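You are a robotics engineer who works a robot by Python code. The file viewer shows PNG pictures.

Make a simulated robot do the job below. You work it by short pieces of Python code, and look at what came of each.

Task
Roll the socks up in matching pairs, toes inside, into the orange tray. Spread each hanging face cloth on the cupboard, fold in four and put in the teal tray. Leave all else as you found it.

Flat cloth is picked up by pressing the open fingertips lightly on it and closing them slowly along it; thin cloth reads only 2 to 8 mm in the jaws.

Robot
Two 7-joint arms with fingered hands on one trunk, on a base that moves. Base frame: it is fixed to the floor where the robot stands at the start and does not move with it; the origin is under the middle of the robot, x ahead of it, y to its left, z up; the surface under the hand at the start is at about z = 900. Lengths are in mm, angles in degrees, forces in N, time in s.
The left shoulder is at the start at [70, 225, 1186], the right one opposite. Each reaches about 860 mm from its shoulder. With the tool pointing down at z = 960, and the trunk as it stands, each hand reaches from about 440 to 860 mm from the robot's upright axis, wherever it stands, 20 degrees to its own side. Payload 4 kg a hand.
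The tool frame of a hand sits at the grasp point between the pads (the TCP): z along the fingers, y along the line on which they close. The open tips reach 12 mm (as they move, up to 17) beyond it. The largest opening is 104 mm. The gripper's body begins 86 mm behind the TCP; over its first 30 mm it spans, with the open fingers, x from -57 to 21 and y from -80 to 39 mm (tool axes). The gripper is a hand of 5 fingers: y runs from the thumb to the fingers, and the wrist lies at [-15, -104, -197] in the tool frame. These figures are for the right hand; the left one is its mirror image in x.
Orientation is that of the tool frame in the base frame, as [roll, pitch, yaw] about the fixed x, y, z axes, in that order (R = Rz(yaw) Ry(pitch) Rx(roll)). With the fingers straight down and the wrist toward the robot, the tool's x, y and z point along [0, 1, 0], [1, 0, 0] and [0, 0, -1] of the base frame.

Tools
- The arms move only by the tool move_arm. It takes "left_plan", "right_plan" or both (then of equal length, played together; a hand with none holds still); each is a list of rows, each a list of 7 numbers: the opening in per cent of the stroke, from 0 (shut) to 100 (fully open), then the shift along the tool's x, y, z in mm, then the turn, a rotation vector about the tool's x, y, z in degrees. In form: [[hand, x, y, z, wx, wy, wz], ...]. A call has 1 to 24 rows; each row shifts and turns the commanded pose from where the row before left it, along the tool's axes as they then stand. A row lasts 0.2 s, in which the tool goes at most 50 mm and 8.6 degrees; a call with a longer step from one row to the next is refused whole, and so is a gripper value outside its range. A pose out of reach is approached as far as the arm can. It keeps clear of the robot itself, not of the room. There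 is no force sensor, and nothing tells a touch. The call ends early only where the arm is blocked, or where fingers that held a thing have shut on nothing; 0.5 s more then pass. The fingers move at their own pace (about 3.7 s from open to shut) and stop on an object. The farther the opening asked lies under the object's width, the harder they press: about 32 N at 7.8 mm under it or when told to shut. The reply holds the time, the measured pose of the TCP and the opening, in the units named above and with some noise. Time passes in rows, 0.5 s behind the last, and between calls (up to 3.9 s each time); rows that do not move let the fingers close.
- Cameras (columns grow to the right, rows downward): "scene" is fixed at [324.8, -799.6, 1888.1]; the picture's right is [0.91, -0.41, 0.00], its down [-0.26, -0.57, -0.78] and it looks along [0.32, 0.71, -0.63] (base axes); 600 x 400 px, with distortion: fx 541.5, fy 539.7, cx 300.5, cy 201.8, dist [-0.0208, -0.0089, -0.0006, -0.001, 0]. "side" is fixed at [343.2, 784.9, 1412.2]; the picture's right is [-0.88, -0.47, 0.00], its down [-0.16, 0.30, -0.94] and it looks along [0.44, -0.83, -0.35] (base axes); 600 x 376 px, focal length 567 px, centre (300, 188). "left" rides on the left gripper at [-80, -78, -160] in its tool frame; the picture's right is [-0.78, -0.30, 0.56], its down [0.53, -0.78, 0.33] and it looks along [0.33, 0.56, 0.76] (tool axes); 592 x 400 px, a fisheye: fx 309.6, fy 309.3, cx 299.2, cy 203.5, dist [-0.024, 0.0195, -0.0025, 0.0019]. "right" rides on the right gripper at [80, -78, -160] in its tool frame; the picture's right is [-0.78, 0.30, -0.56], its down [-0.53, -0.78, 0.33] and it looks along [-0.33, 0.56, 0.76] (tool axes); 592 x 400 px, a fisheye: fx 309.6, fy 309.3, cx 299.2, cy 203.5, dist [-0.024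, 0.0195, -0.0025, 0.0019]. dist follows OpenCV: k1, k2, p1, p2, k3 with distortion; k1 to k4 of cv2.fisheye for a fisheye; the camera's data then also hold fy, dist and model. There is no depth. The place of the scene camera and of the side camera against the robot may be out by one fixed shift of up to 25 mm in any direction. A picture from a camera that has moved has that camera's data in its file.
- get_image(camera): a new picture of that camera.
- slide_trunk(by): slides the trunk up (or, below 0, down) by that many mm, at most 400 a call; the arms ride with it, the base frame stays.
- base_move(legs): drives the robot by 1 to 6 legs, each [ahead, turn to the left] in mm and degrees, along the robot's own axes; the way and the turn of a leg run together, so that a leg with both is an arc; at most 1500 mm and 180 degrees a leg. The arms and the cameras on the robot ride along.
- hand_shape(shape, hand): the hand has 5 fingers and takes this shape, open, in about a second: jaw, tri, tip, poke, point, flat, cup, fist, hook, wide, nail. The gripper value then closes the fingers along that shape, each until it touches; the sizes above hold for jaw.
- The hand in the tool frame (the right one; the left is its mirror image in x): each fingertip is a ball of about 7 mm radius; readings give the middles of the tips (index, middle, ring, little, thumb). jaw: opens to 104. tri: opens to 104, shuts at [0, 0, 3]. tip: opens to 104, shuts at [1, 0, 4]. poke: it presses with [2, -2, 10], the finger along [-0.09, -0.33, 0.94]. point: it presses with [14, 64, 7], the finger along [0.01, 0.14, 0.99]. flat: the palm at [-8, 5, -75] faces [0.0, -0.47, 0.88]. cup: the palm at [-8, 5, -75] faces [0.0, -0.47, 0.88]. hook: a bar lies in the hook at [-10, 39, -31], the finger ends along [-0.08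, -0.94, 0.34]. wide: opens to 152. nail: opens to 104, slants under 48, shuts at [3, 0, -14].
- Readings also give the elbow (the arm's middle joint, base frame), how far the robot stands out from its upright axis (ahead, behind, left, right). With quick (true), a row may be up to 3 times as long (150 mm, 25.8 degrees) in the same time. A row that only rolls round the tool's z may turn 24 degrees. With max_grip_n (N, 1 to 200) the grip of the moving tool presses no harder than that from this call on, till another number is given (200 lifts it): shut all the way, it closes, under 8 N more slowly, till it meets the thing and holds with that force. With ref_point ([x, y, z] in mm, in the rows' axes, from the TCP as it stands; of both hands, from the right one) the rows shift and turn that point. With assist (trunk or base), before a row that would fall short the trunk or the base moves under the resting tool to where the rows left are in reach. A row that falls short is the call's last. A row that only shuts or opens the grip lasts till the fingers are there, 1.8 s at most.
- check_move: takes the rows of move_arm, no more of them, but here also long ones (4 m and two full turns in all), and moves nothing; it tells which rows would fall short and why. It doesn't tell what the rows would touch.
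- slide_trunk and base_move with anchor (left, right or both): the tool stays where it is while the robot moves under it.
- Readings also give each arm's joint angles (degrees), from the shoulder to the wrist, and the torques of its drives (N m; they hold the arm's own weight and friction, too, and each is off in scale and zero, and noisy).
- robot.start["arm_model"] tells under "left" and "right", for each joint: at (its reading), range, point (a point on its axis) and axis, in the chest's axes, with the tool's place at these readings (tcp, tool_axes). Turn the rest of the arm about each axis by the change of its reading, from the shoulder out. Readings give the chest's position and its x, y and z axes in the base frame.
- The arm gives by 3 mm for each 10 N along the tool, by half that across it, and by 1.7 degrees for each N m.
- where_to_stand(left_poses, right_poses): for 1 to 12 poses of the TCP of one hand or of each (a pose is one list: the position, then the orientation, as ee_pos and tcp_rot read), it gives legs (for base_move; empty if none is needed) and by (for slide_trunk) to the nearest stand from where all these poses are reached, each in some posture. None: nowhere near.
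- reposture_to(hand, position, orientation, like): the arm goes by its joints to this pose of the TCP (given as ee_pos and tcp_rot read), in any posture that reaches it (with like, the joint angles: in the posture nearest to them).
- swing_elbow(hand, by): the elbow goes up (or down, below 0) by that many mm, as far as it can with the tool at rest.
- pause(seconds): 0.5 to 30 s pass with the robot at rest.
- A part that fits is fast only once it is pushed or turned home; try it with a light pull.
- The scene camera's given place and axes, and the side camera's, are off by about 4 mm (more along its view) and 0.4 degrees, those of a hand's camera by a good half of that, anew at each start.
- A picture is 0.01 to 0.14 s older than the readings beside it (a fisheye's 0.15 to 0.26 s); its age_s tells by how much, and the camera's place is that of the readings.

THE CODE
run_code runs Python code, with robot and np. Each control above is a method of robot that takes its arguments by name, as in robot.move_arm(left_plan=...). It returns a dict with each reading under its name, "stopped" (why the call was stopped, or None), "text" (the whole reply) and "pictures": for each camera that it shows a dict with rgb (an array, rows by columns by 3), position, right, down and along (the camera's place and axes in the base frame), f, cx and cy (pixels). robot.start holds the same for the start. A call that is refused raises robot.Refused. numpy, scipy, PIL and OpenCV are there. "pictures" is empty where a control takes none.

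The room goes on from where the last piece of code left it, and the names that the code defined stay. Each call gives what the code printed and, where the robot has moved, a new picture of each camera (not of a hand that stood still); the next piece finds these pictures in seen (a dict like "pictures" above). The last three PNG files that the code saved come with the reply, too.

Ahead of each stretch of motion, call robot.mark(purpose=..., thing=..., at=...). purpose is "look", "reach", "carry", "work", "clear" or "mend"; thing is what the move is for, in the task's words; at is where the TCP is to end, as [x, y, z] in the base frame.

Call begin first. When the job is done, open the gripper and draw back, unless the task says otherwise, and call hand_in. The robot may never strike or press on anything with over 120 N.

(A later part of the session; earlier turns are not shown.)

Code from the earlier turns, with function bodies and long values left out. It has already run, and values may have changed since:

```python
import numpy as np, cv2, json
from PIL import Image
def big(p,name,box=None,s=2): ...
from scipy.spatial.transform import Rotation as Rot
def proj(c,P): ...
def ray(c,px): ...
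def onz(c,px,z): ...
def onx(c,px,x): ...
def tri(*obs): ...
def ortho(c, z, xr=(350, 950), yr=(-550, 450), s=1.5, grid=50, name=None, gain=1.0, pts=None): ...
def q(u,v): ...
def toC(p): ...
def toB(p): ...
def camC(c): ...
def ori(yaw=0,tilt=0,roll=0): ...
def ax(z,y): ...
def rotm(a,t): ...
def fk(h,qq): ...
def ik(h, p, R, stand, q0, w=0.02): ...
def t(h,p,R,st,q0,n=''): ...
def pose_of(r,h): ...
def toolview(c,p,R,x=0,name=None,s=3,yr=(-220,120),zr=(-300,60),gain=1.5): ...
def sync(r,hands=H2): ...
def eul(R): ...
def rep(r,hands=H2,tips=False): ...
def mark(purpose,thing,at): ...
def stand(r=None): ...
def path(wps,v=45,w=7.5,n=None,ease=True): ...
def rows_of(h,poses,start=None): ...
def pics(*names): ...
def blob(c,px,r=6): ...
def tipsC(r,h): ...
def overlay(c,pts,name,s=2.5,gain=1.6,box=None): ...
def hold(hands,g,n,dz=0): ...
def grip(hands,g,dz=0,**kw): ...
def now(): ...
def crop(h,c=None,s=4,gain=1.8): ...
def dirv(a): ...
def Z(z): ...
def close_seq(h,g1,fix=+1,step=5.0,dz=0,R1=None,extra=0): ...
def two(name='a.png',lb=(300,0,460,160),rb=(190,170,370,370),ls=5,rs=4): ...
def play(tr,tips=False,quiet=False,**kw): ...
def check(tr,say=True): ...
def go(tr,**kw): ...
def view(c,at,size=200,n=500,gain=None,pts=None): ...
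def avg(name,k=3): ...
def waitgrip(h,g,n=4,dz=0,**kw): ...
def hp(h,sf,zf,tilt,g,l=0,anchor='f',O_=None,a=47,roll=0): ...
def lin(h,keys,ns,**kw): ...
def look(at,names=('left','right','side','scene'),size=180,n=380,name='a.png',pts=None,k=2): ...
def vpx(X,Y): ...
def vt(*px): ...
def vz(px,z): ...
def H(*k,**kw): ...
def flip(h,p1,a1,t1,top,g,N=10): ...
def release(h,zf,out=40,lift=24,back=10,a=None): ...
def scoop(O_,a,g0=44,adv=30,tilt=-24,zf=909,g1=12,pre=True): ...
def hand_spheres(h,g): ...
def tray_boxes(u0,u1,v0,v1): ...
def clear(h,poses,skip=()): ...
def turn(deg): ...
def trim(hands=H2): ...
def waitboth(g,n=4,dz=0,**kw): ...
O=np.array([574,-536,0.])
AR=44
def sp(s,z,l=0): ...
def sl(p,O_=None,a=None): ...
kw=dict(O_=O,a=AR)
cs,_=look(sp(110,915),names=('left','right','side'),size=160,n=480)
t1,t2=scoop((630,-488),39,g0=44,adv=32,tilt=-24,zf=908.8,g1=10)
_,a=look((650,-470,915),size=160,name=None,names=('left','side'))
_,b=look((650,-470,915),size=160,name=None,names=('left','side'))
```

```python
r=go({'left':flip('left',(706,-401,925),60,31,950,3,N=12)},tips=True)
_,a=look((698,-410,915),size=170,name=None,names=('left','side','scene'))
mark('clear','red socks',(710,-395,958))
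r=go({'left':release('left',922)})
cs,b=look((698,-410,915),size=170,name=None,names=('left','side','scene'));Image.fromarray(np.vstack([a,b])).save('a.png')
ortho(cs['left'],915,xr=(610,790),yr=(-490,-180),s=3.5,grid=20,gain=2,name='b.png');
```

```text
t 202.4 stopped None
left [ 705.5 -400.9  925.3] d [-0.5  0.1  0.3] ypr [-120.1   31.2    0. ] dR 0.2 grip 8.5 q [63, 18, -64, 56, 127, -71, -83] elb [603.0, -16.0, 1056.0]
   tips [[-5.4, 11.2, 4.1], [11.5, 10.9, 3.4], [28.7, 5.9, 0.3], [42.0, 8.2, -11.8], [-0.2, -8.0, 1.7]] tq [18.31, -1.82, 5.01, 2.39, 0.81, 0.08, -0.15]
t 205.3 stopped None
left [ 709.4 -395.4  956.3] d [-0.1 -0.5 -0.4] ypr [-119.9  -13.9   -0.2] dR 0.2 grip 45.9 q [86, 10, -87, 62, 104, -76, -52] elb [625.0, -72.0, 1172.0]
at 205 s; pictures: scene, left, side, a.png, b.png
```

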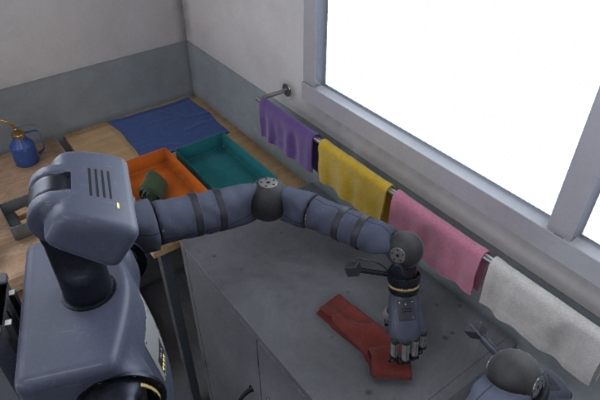

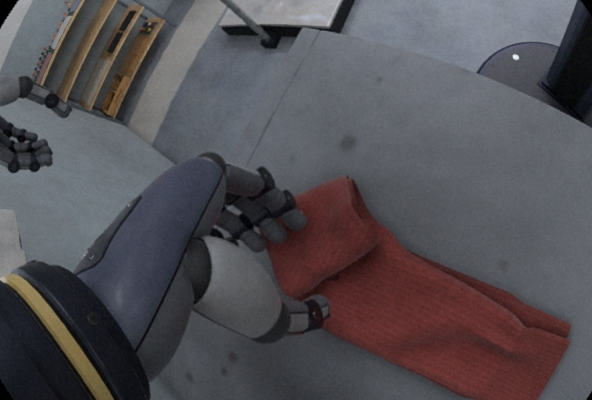

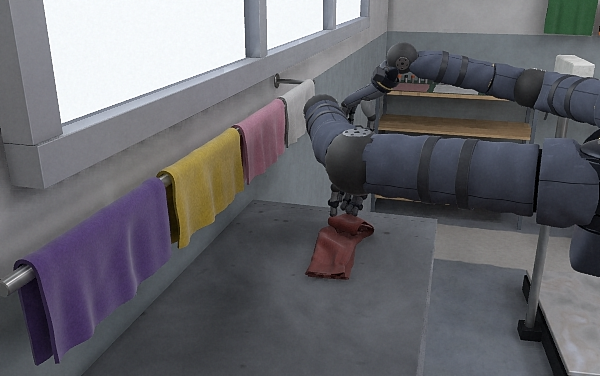

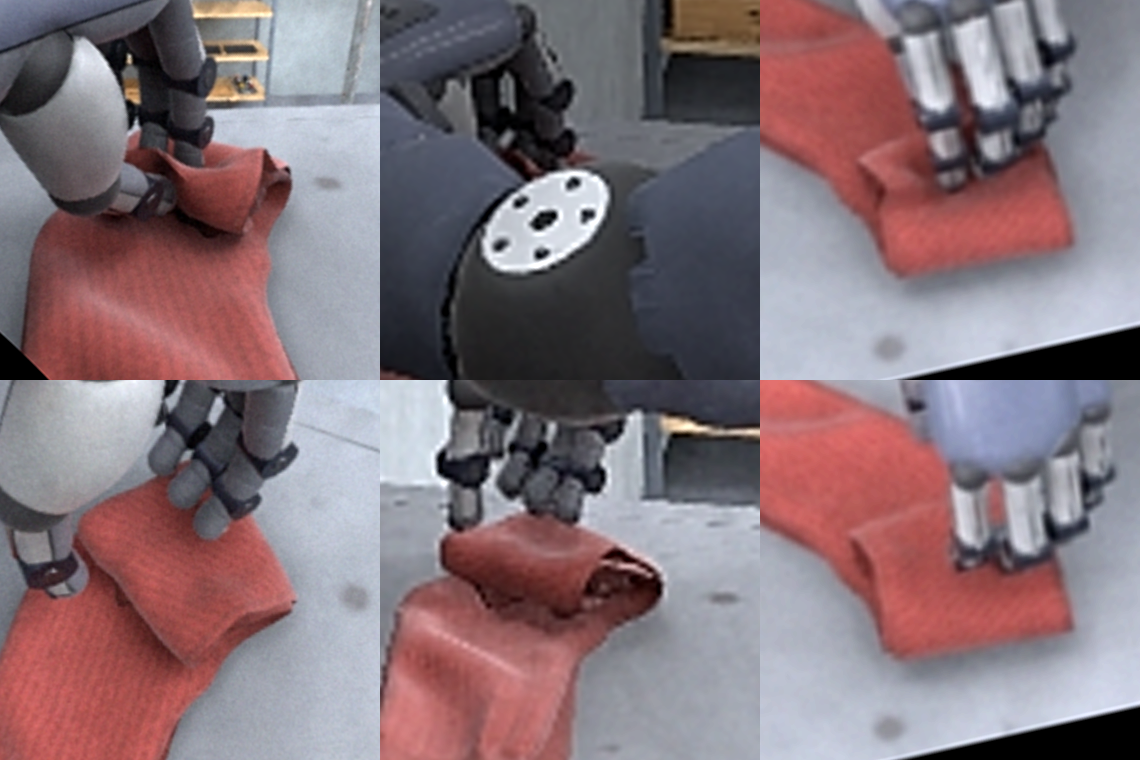

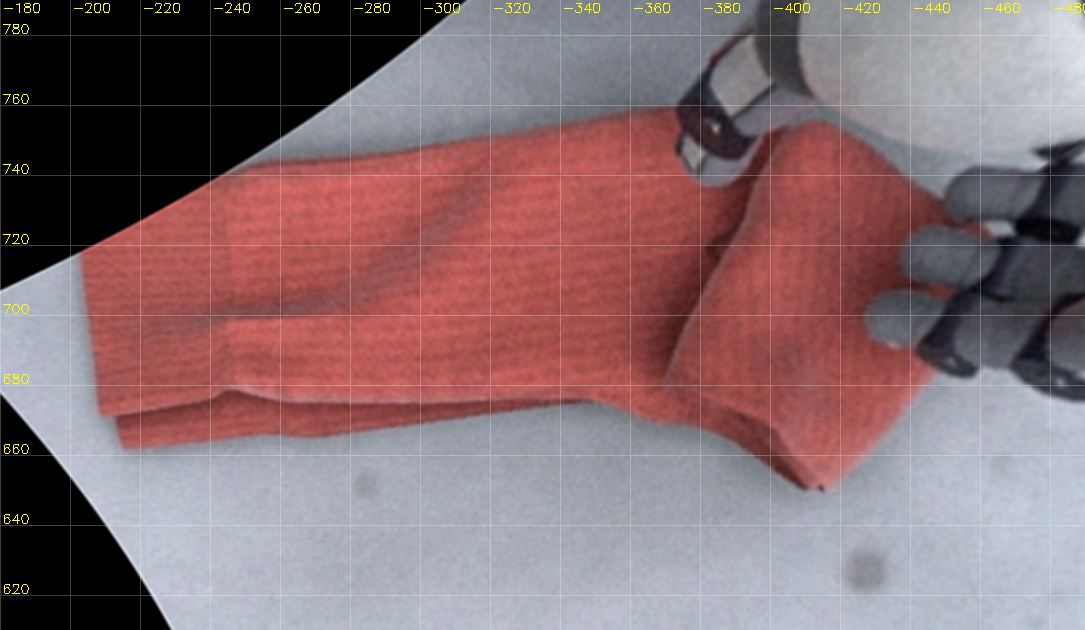

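```python
t1,t2=scoop((682,-444),51,g0=44,adv=30,tilt=-24,zf=909,g1=12)
mark('reach','red socks',t1['left'][-1][0])
r=go(t1,quiet=True)
mark('work','red socks',(714,-333,927))
r=go(t2,quiet=True);r=waitgrip('left',4,4,tips=True)
_,b=look((700,-415,915),size=160,name='a.png',names=('left','side','scene'))
```

```text
t 210.4 stopped None
left [ 698.1 -423.1  918.5] d [-1.2 -0.4  1. ] ypr [-129.3  -23.7   -0.3] dR 0.5 grip 14.1 q [86, -1, -93, 52, 101, -78, -59] elb [606.0, -133.0, 1167.0]
   tips [[-6.4, 12.4, 2.7], [11.2, 14.6, 2.5], [28.0, 9.9, 1.3], [41.6, 12.9, -11.8], [0.0, -10.9, 1.7]] tq [17.98, -1.62, 4.93, -0.95, 0.25, -0.01, -0.18]
at 211 s; pictures: scene, left, side, a.png
```

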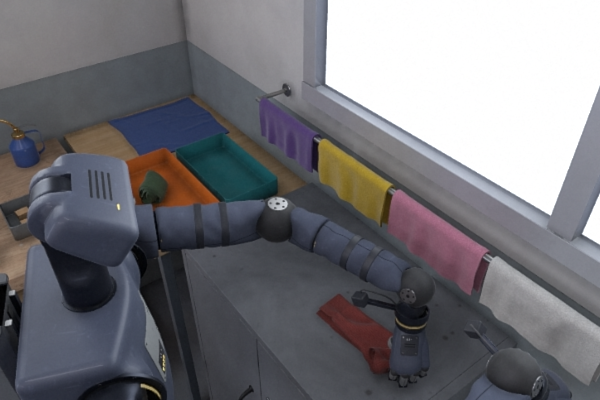

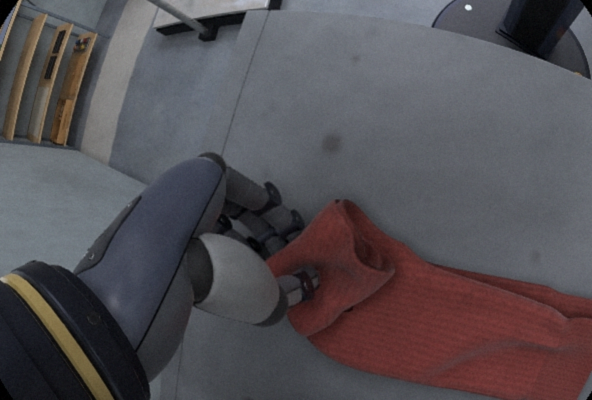

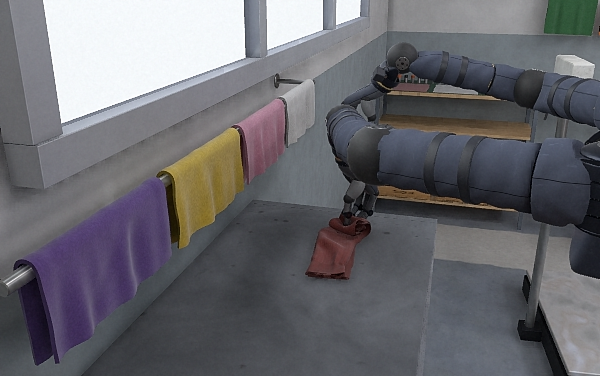

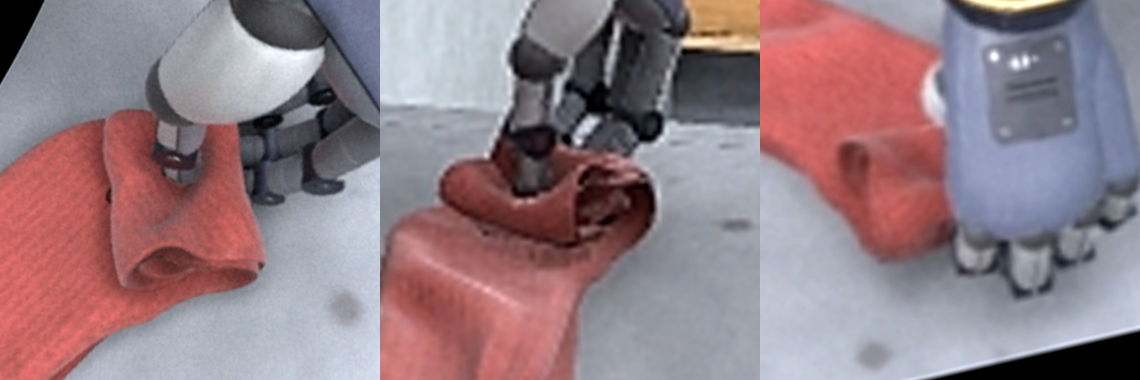

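```python
r=go({'left':flip('left',(715,-333,927),87,34,952,4,N=12)},tips=True)
_,a=look((712,-345,915),size=170,name=None,names=('left','side','scene'))
mark('clear','red socks',(715,-325,960))
r=go({'left':release('left',924)})
cs,b=look((712,-345,915),size=170,name=None,names=('left','side','scene'));Image.fromarray(np.vstack([a,b])).save('a.png')
ortho(cs['left'],917,xr=(620,800),yr=(-430,-170),s=3.5,grid=20,gain=2,name='b.png');
```

```text
t 213.6 stopped None
left [ 714.4 -333.3  927.8] d [-0.6 -0.3  0.8] ypr [-93.2  33.9   0.2] dR 0.2 grip 12.9 q [53, 41, -63, 89, 120, -38, -63] elb [567.0, 121.0, 1042.0]
   tips [[-6.1, 13.4, 4.0], [10.6, 12.7, 4.0], [28.3, 9.2, 1.2], [43.6, 9.6, -11.8], [0.1, -10.6, 2.0]] tq [14.04, 1.58, 6.37, 1.33, 0.35, 0.27, -0.21]
t 216.4 stopped None
left [ 715.3 -325.7  959. ] d [-0.1  0.1  0.3] ypr [-93.  -14.    0.1] dR 0.1 grip 46.2 q [88, 26, -90, 82, 96, -67, -20] elb [631.0, 20.0, 1181.0]
at 216 s; pictures: scene, left, side, a.png, b.png
```

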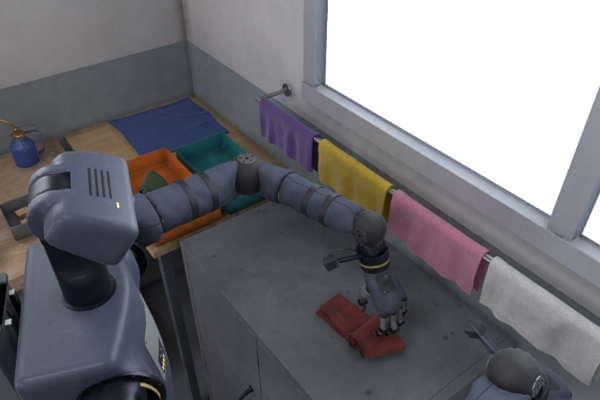

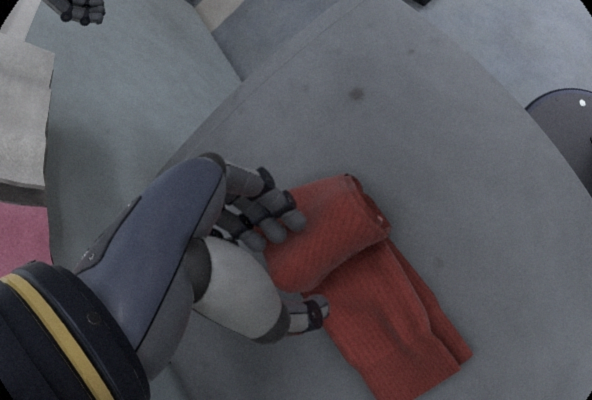

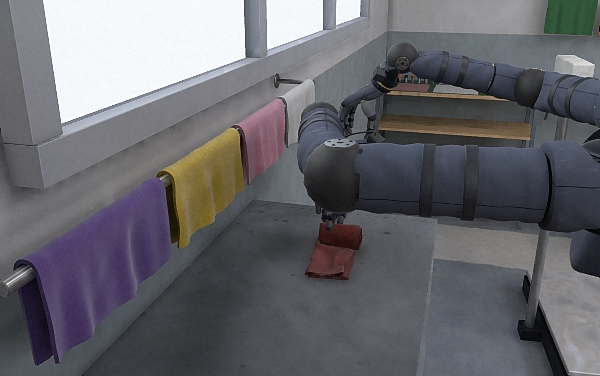

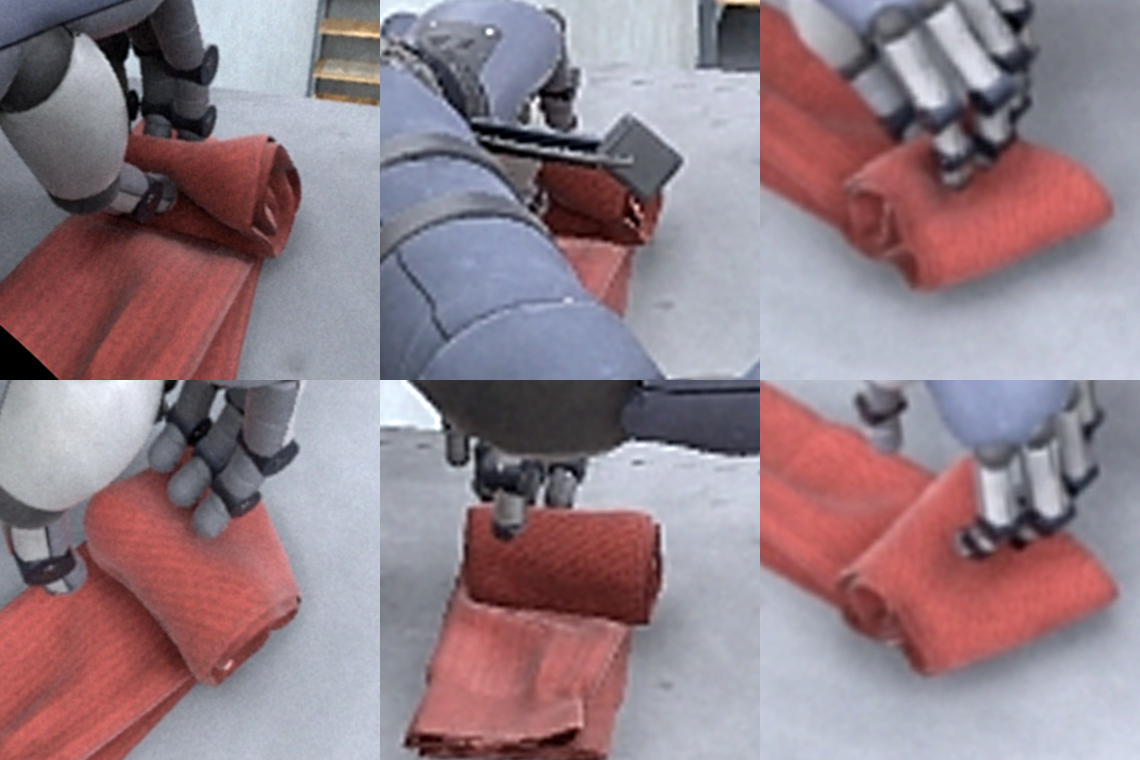

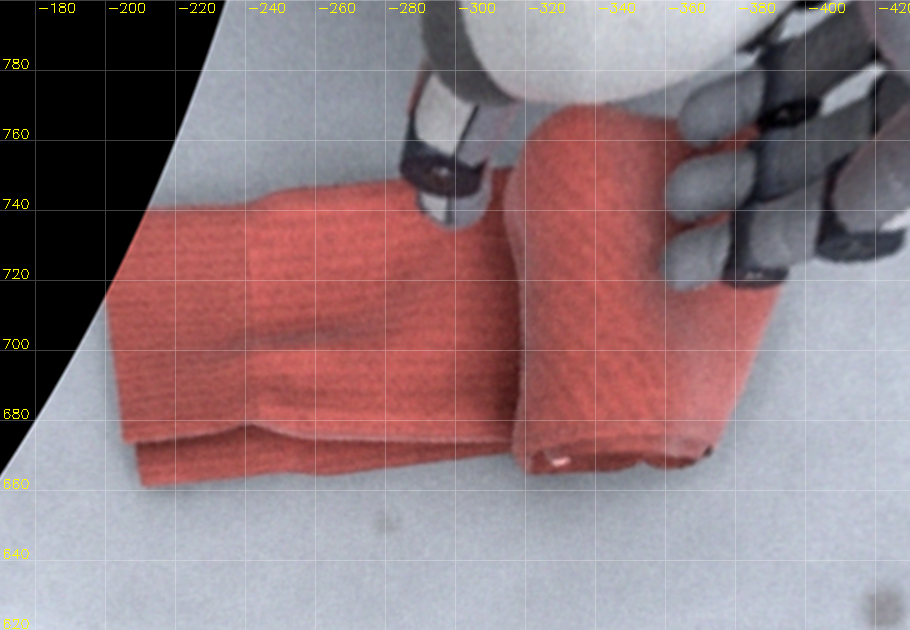

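```python
t1,t2=scoop((710,-391),75,g0=52,adv=38,tilt=-23,zf=909,g1=14)
mark('reach','red socks',t1['left'][-1][0])
r=go(t1,quiet=True)
mark('work','red socks',(706,-264,928))
r=go(t2,quiet=True);r=waitgrip('left',5,4,tips=True)
_,b=look((715,-355,915),size=160,name='a.png',names=('left','side','scene'))
```

```text
t 221.8 stopped None
left [ 718.6 -356.6  919.4] d [-0.9 -0.9  1.7] ypr [-1.052e+02 -2.300e+01  1.000e-01] dR 0.2 grip 15.9 q [87, 13, -93, 68, 96, -73, -34] elb [628.0, -52.0, 1169.0]
   tips [[-6.1, 12.8, 3.1], [10.8, 15.1, 2.8], [28.6, 11.1, -0.4], [42.9, 13.1, -12.3], [-0.8, -10.0, 1.5]] tq [17.22, -1.55, 5.12, -0.81, 0.12, -0.01, -0.21]
at 222 s; pictures: scene, left, side, a.png
```

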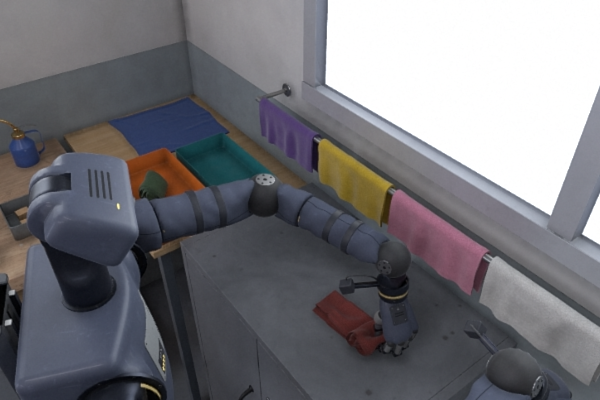

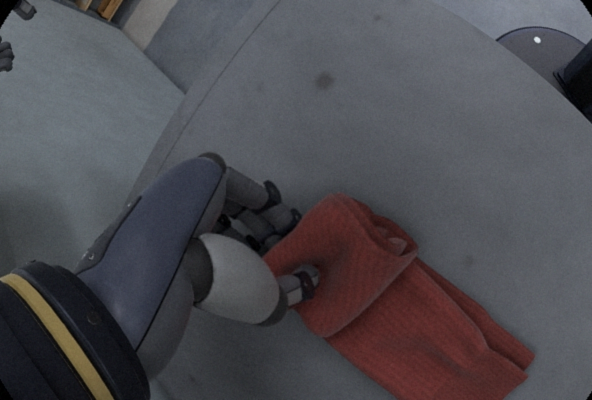

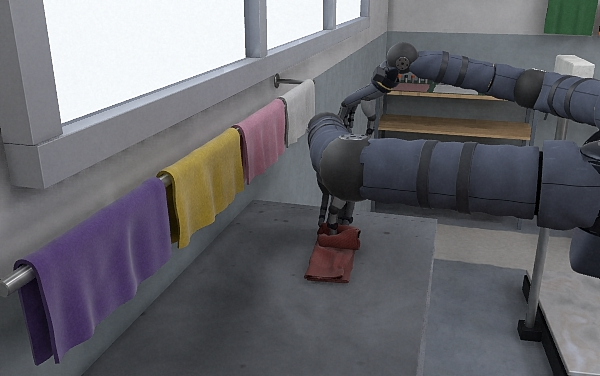

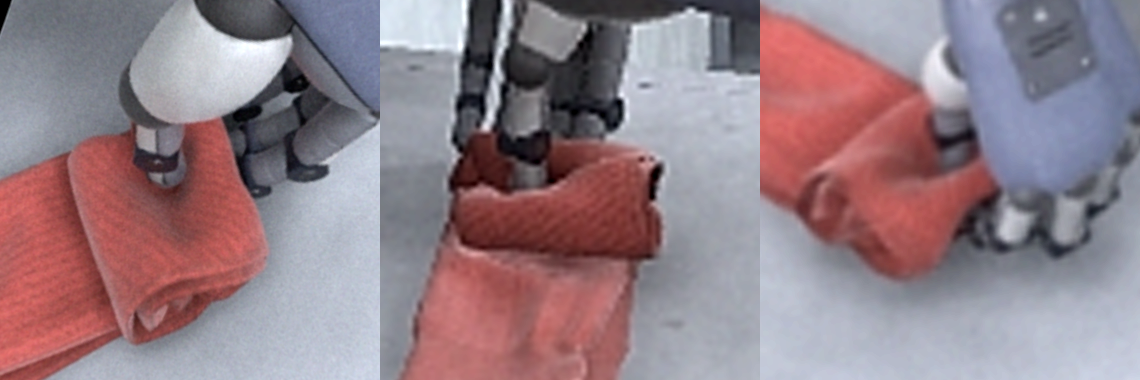

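```python
tr=path({'left':[((717,-350,936),ori(-100,-6),5),((712,-333,953),ori(-92,16),5),((707,-308,953),ori(-86,33),5),((703,-280,941),ori(-84,36),5),((701,-260,927),ori(-84,36),5)]},v=13,w=7.5)
print(clear('left',tr['left']))
r=go(tr,tips=True)
_,a=look((702,-270,915),size=170,name=None,names=('left','side','scene'))
mark('clear','red socks',(701,-252,963))
r=go({'left':release('left',926,lift=26,back=8)})
cs,b=look((702,-270,915),size=170,name=None,names=('left','side','scene'));Image.fromarray(np.vstack([a,b])).save('a.png')
ortho(cs['left'],917,xr=(620,800),yr=(-360,-150),s=3.5,grid=20,gain=2,name='b.png');
```

```text
{'cup': (6.7, 0, 5)}
t 225.2 stopped None
left [ 700.8 -260.3  928.2] d [-0.2 -0.3  1.2] ypr [-84.3  35.9  -0.1] dR 0.4 grip 15.5 q [44, 55, -59, 103, 123, -28, -63] elb [523.0, 197.0, 1053.0]
   tips [[-6.1, 12.8, 3.1], [11.4, 14.0, 2.6], [28.4, 11.2, 1.1], [43.5, 11.7, -12.6], [0.2, -8.6, 1.6]] tq [10.72, 4.06, 6.29, 1.1, 0.36, 0.19, -0.26]
t 228.3 stopped None
left [ 699.3 -250.6  963.1] d [-0.7  0.2  0.4] ypr [-84.  -13.9  -0.1] dR 0.1 grip 46.2 q [85, 40, -86, 98, 90, -69, -9] elb [614.0, 100.0, 1172.0]
at 228 s; pictures: scene, left, side, a.png, b.png
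```

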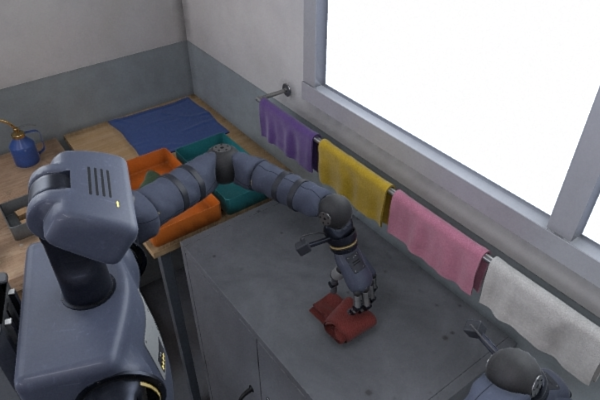

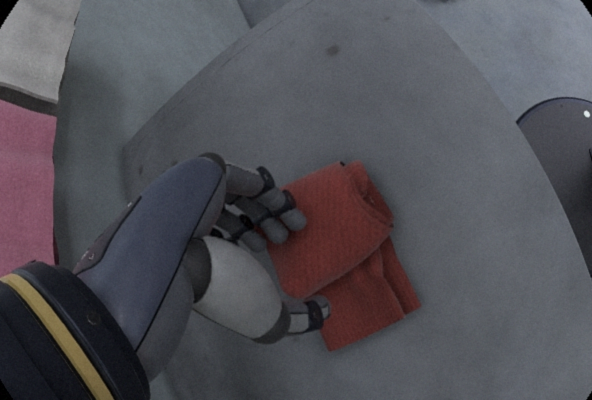

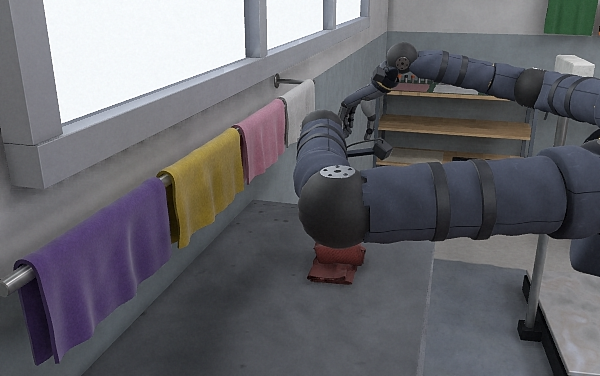

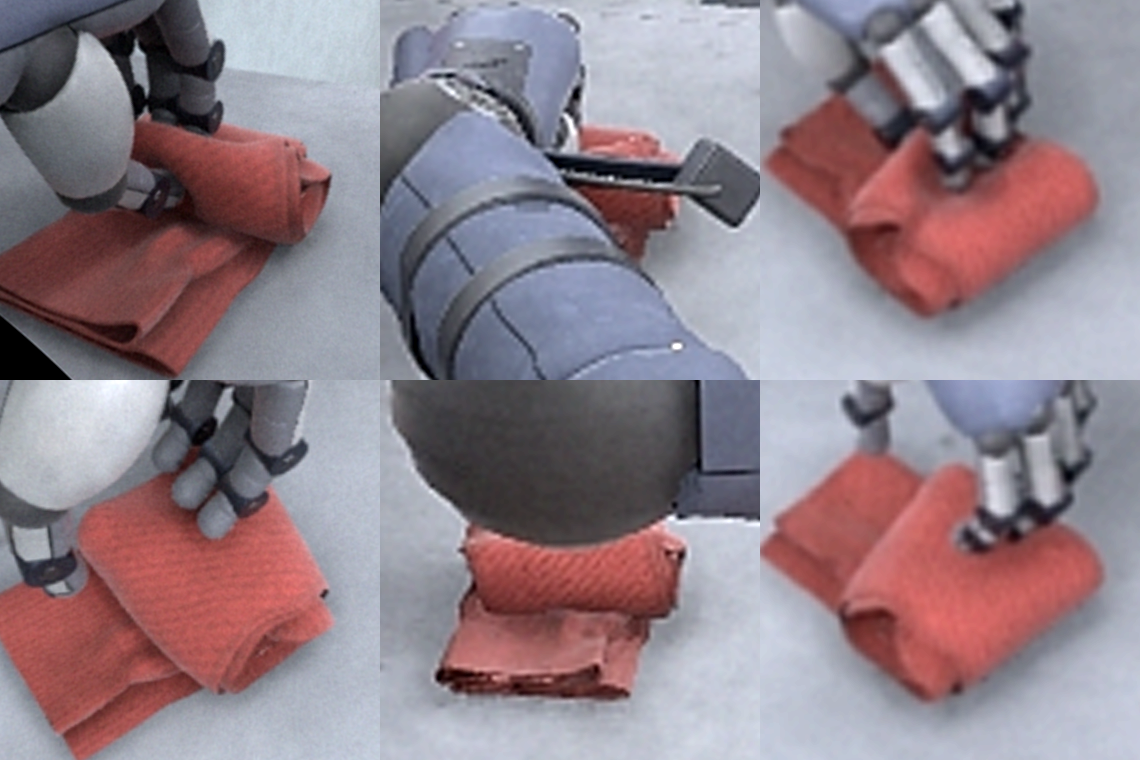

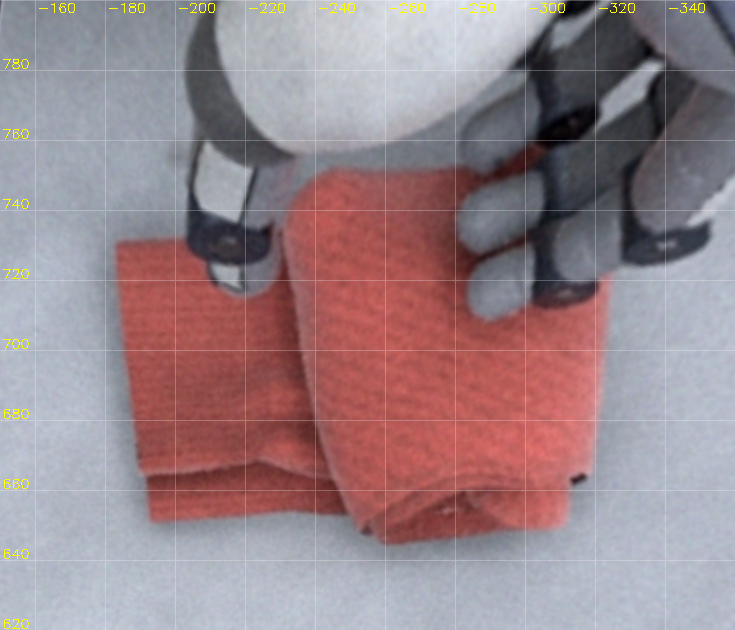

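```python
def Rz(a): return Rot.from_euler('z',a,degrees=True).as_matrix()
def Ry(a): return Rot.from_euler('y',a,degrees=True).as_matrix()
def shake(h,al=55,pitch=0):
    sg=1 if h=='right' else -1;a=np.radians(al)
    return Ry(pitch)@ax((np.sin(a),sg*np.cos(a),0),(np.cos(a),-sg*np.sin(a),0))
t1,t2=scoop((703,-322),88,g0=50,adv=36,tilt=-23,zf=909,g1=14)
n=len(t1['left'])+len(t2['left'])
trR=path({'right':[((560,-560,1090),Rz(-26)@shake('right',55,45),34)]},n=n)
print(n,len(trR['right']),eul(trR['right'][-1][1]))
n2=len(trR['right']);L=t1['left']+t2['left'];L=L+[(L[-1][0],L[-1][1],5.)]*(max(n2,n+4)-n)
trb={'left':L,'right':trR['right']+[trR['right'][-1]]*(len(L)-n2)}
mark('reach','red socks',L[-1][0])
r=go(trb,tips=True)
_,b=look((705,-285,915),size=170,name='a.png',names=('left','side','scene'))
```

```text
16 16 [-89.65899893 -23.92746472  50.67731009]
t 233.2 stopped None
left [ 703.4 -287.9  919.2] d [-0.8 -0.4  1.5] ypr [-92.1 -22.9  -0.2] dR 0.2 grip 21.1 q [84, 27, -90, 86, 89, -73, -16] elb [630.0, 28.0, 1162.0]
   tips [[-6.3, 16.6, 4.4], [10.5, 18.0, 2.7], [27.9, 14.4, -0.3], [43.0, 15.3, -11.9], [-1.5, -15.8, 2.3]] tq [15.6, -0.91, 5.79, -0.92, -0.05, 0.03, -0.21]
right [ 558.7 -560.4 1089.5] d [-1.3 -0.4 -0.5] ypr [-89.7 -23.8  50.6] dR 0.1 grip 33.7 q [73, 63, -60, 141, -129, 99, -15] elb [224.0, -756.0, 1152.0]
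   tips [[6.2, 24.4, 3.8], [-10.7, 24.7, 3.4], [-28.2, 24.2, 0.1], [-43.1, 27.1, -11.9], [0.4, -24.1, 2.5]] tq [9.83, 2.8, 5.18, -0.26, -0.86, -0.19, -0.08]
at 234 s; pictures: scene, right, left, side, a.png
```

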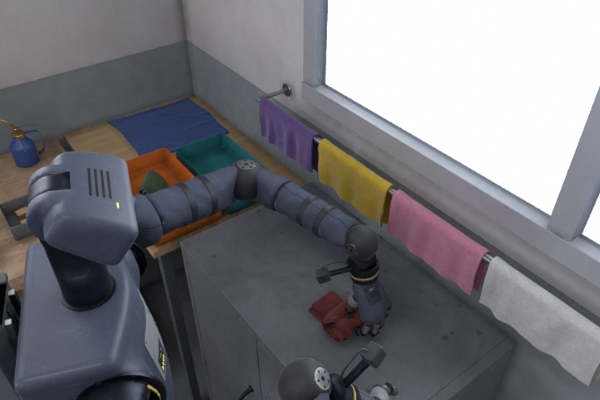

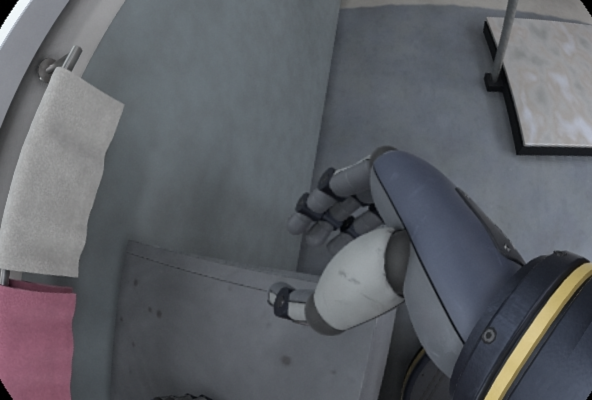

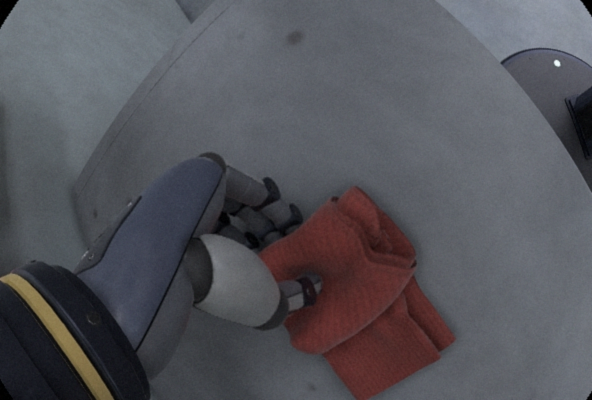

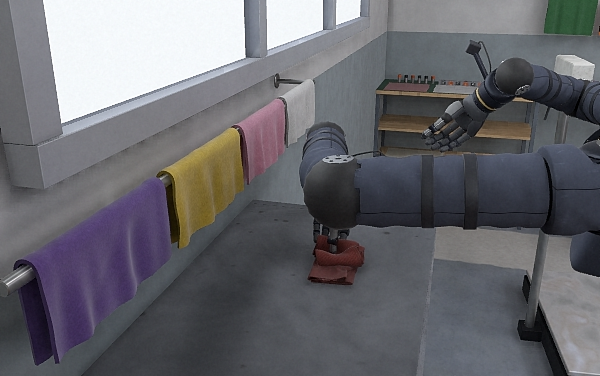

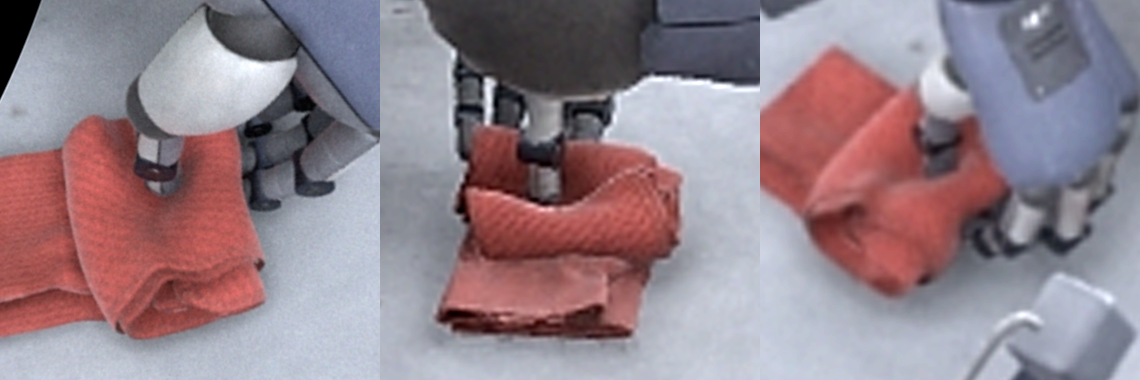

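```python
mark('carry','red socks',(545,345,912))
r=go(path({'left':[((702,-284,945),ori(-90,-10),5),((698,-255,1010),ori(-84,8),5),((690,-170,1068),ori(-72,18),5)]},v=[12,25,35],w=7),tips=True)
look((690,-165,1020),size=240,names=('left','side','scene'),n=450);
```

```text
t 237.1 stopped None
left [ 689.8 -170.4 1068.6] d [-0.2 -0.4  0.6] ypr [-71.9  17.9  -0.2] dR 0.2 grip 17.4 q [78, 73, -70, 120, 100, -45, -10] elb [505.0, 255.0, 1175.0]
   tips [[-6.1, 16.3, 4.0], [11.0, 16.7, 3.6], [27.8, 10.6, -0.2], [42.2, 12.7, -12.1], [0.0, -11.8, 2.4]] tq [10.44, 0.26, 7.13, -1.6, 0.1, 0.89, -0.21]
at 238 s; pictures: scene, left, side, a.png
```

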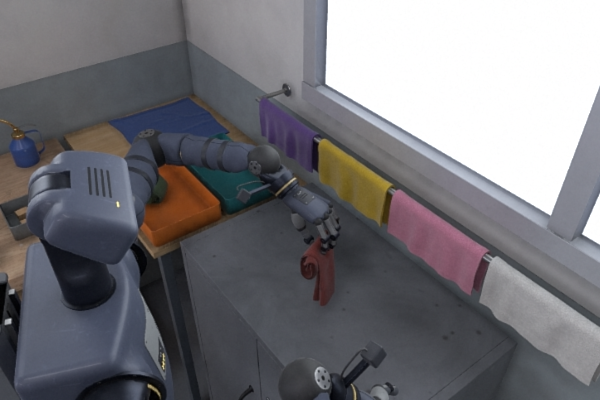

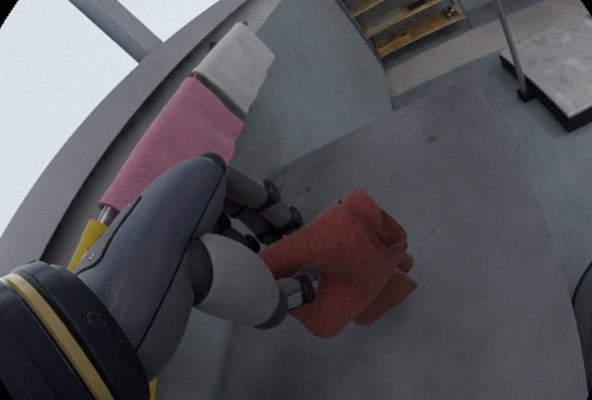

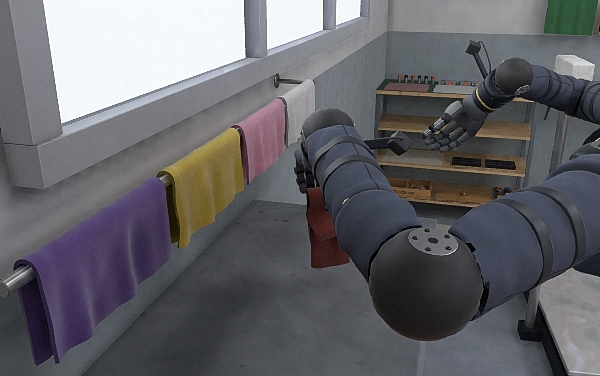

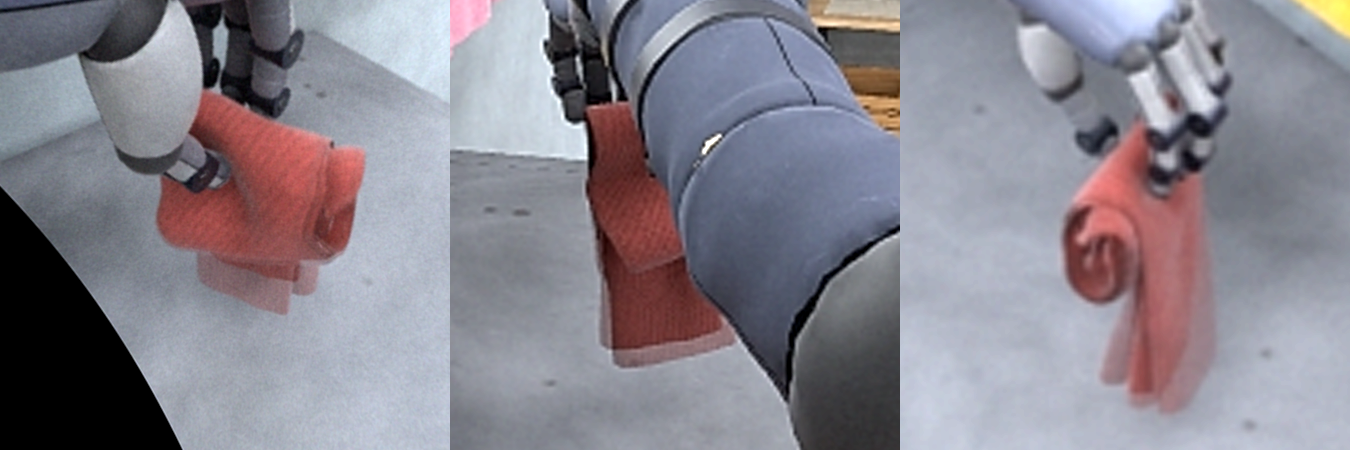

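```python
r=turn(26)
Rf=ori(-30,34)
tr=path({'left':[((600,170,1082),ori(-40,24),5),((540,335,1078),ori(-31,30),5),((526,358,1022),Rf,5),((562,338,988),Rf,5),((603,315,956),Rf,5)]},v=[40,40,22,17,17])
print(clear('left',tr['left']),check(tr))
r=go(tr,tips=True)
look((585,325,925),size=220,names=('left','scene'),n=500);
```

```text
t 242.0 stopped None
left [ 621.8   60.3 1067.8] d [0. 0. 0.] ypr [-45.6  17.9  -0.2] dR 0.0 grip 17.4 q [78, 73, -70, 120, 100, -45, -10] elb [269.0, 359.0, 1174.0]
right [ 679.5 -346.4 1089.7] d [0. 0. 0.] ypr [-63.2 -23.8  50.6] dR 0.0 grip 33.7 q [73, 63, -60, 141, -129, 99, -15] elb [466.0, -671.0, 1153.0]
[ 165.1 -197.1    8.3 1191.8]
18 rows: every row is in reach
{} True
t 247.6 stopped None
left [602.4 314.9 956.2] d [-0.6 -0.1  0.2] ypr [-29.9  33.8  -0.2] dR 0.3 grip 17.4 q [-2, 48, 26, 91, 104, -67, -58] elb [178.0, 284.0, 976.0]
   tips [[-6.1, 16.3, 4.0], [11.0, 16.7, 3.6], [27.8, 10.6, -0.2], [42.2, 12.7, -12.1], [0.1, -12.3, 2.6]] tq [6.95, 12.28, 5.34, 3.36, 0.72, 0.71, -0.06]
at 248 s; pictures: scene, right, left, side, a.png
```

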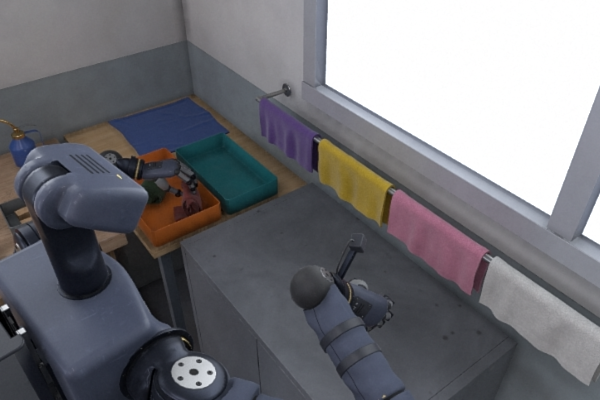

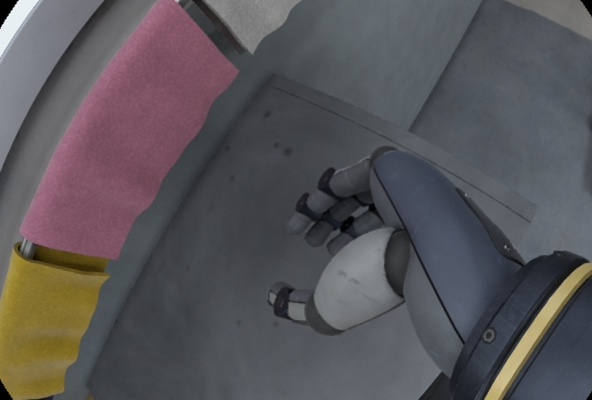

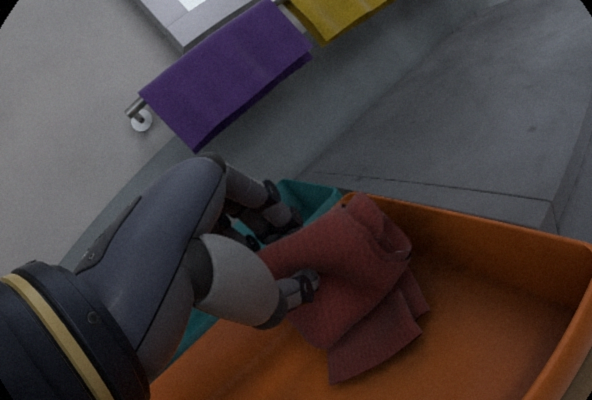

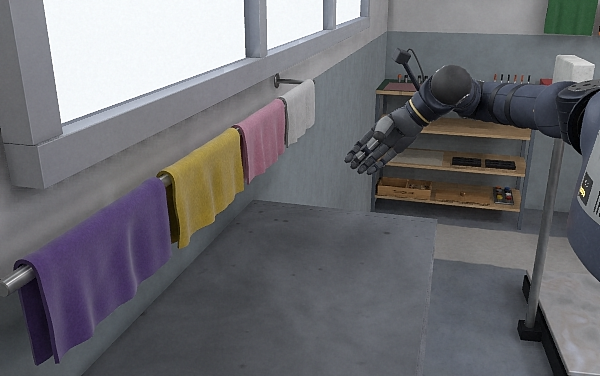

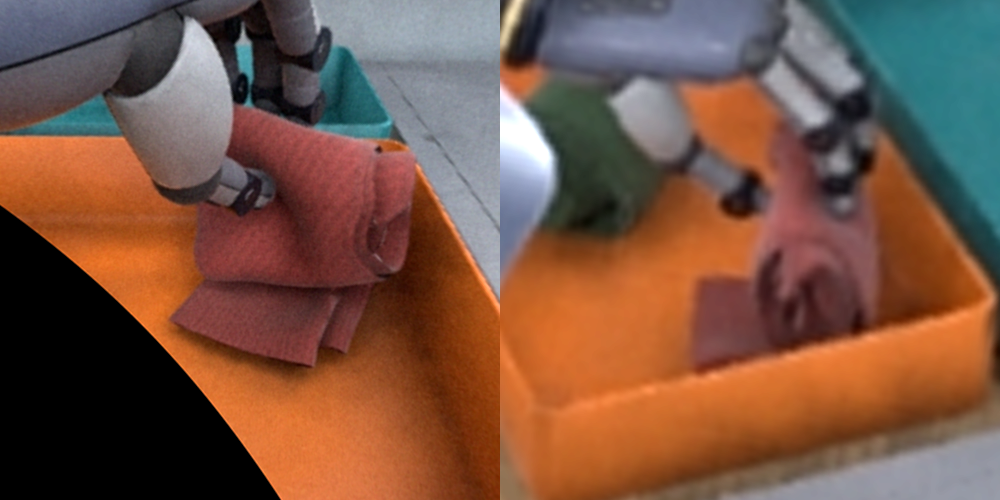

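```python
r=robot.swing_elbow(hand='left',by=110);rep(r,('left',));print(r['text'][-400:])
tr=path({'left':[((601,317,944),Rf,5),((578,330,939),Rf,5)]},v=[8,10])
r=go(tr)
```

```text
t 249.2 stopped None
left [602.3 314.9 956.5] d [-0.7 -0.1  0.5] ypr [-29.8  33.8  -0.2] dR 0.3 grip 17.4 q [-18, 70, 16, 92, 136, -45, -73] elb [141.0, 342.0, 1083.0]
, -59.8, 141.0, -129.0, 98.8, -14.8]
right_joint torques: [10.06, 2.17, 5.14, -0.41, -0.92, -0.19, -0.07]
right_elbow: [595.0, -560.0, 1152.0]
trunk travel left (down, up): [-687.0, 253.0]
robot x, y, heading: [199.8, -159.3, 20.3]
stands out: [550.0, 270.0, 640.0, 580.0]
chest position: [202.6, -158.8, 1191.1]
chest axes: [[0.9378, 0.3473, -0.0001], [-0.3473, 0.9378, -0.0001], [0.0, 0.0001, 1.0]]
t 251.0 stopped None
left [577.5 329.7 939.2] d [-0.5 -0.3  0.2] ypr [-29.9  33.8  -0.2] dR 0.3 grip 17.4 q [-24, 66, 22, 90, 136, -49, -77] elb [125.0, 332.0, 1070.0]
at 251 s; pictures: scene, left, side
```

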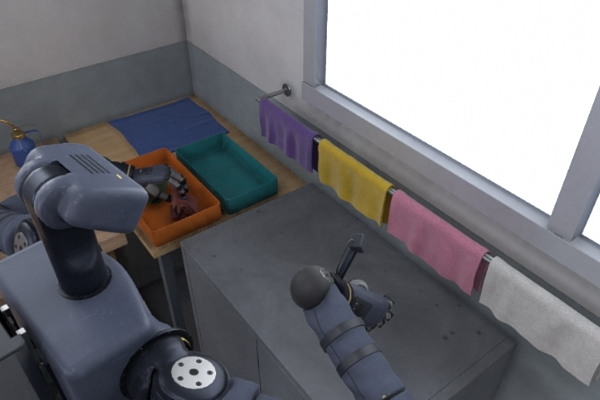

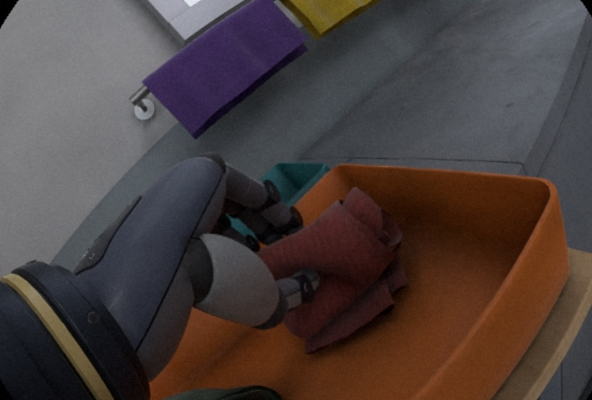

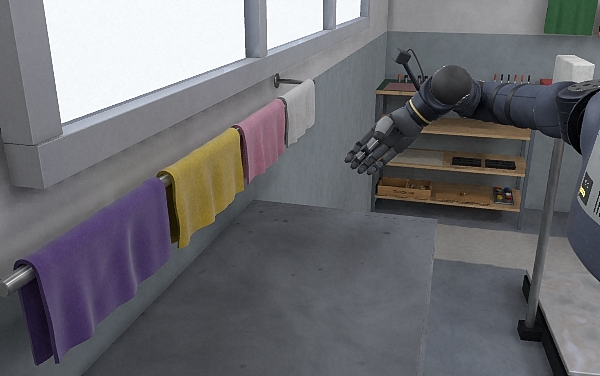

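```python
tr=path({'left':[((555,343,927),Rf,5),((535,354,911),Rf,5)]},v=10)
print(clear('left',tr['left']))
r=go(tr,tips=True)
_,a=look((560,340,910),size=200,names=('left','scene'),name=None)
rl=release('left',910,out=38,lift=40,back=8)
print(clear('left',rl))
mark('clear','red socks',(565,330,1005))
r=go({'left':rl})
r=go(path({'left':[((565,325,1005),ori(-25,-4),44)]},v=25))
_,b=look((560,340,910),size=200,names=('left','scene'),name=None);Image.fromarray(np.hstack([a,b])).save('a.png')
```

```text
{'orange': (14.9, 6, 24), 'table': (12.1, 6, 20)}
t 254.5 stopped None
left [534.4 353.8 912.2] d [-0.6 -0.2  1.2] ypr [-29.9  33.9  -0.1] dR 0.1 grip 17.4 q [-30, 62, 29, 86, 136, -56, -83] elb [100.0, 318.0, 1054.0]
   tips [[-6.1, 16.3, 4.0], [11.0, 16.7, 3.6], [27.8, 10.6, -0.2], [42.2, 12.7, -12.1], [0.1, -13.6, 1.3]] tq [3.42, 12.37, 5.95, 1.0, 0.59, -0.11, -0.21]
{'orange': (17.6, 0, 24), 'table': (10.7, 0, 20)}
t 257.4 stopped None
left [527.6 357.9 961.6] d [-0.2 -0.2  1.2] ypr [-29.8 -14.1   0.2] dR 0.2 grip 45.1 q [-46, 92, 43, 95, 104, -67, -35] elb [180.0, 365.0, 1196.0]
t 258.7 stopped None
left [ 565.   325.  1005.7] d [0.  0.  0.7] ypr [-25.   -4.1   0.1] dR 0.1 grip 45.1 q [-43, 91, 45, 99, 105, -62, -27] elb [179.0, 365.0, 1198.0]
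at 259 s; pictures: scene, left, side, a.png
```

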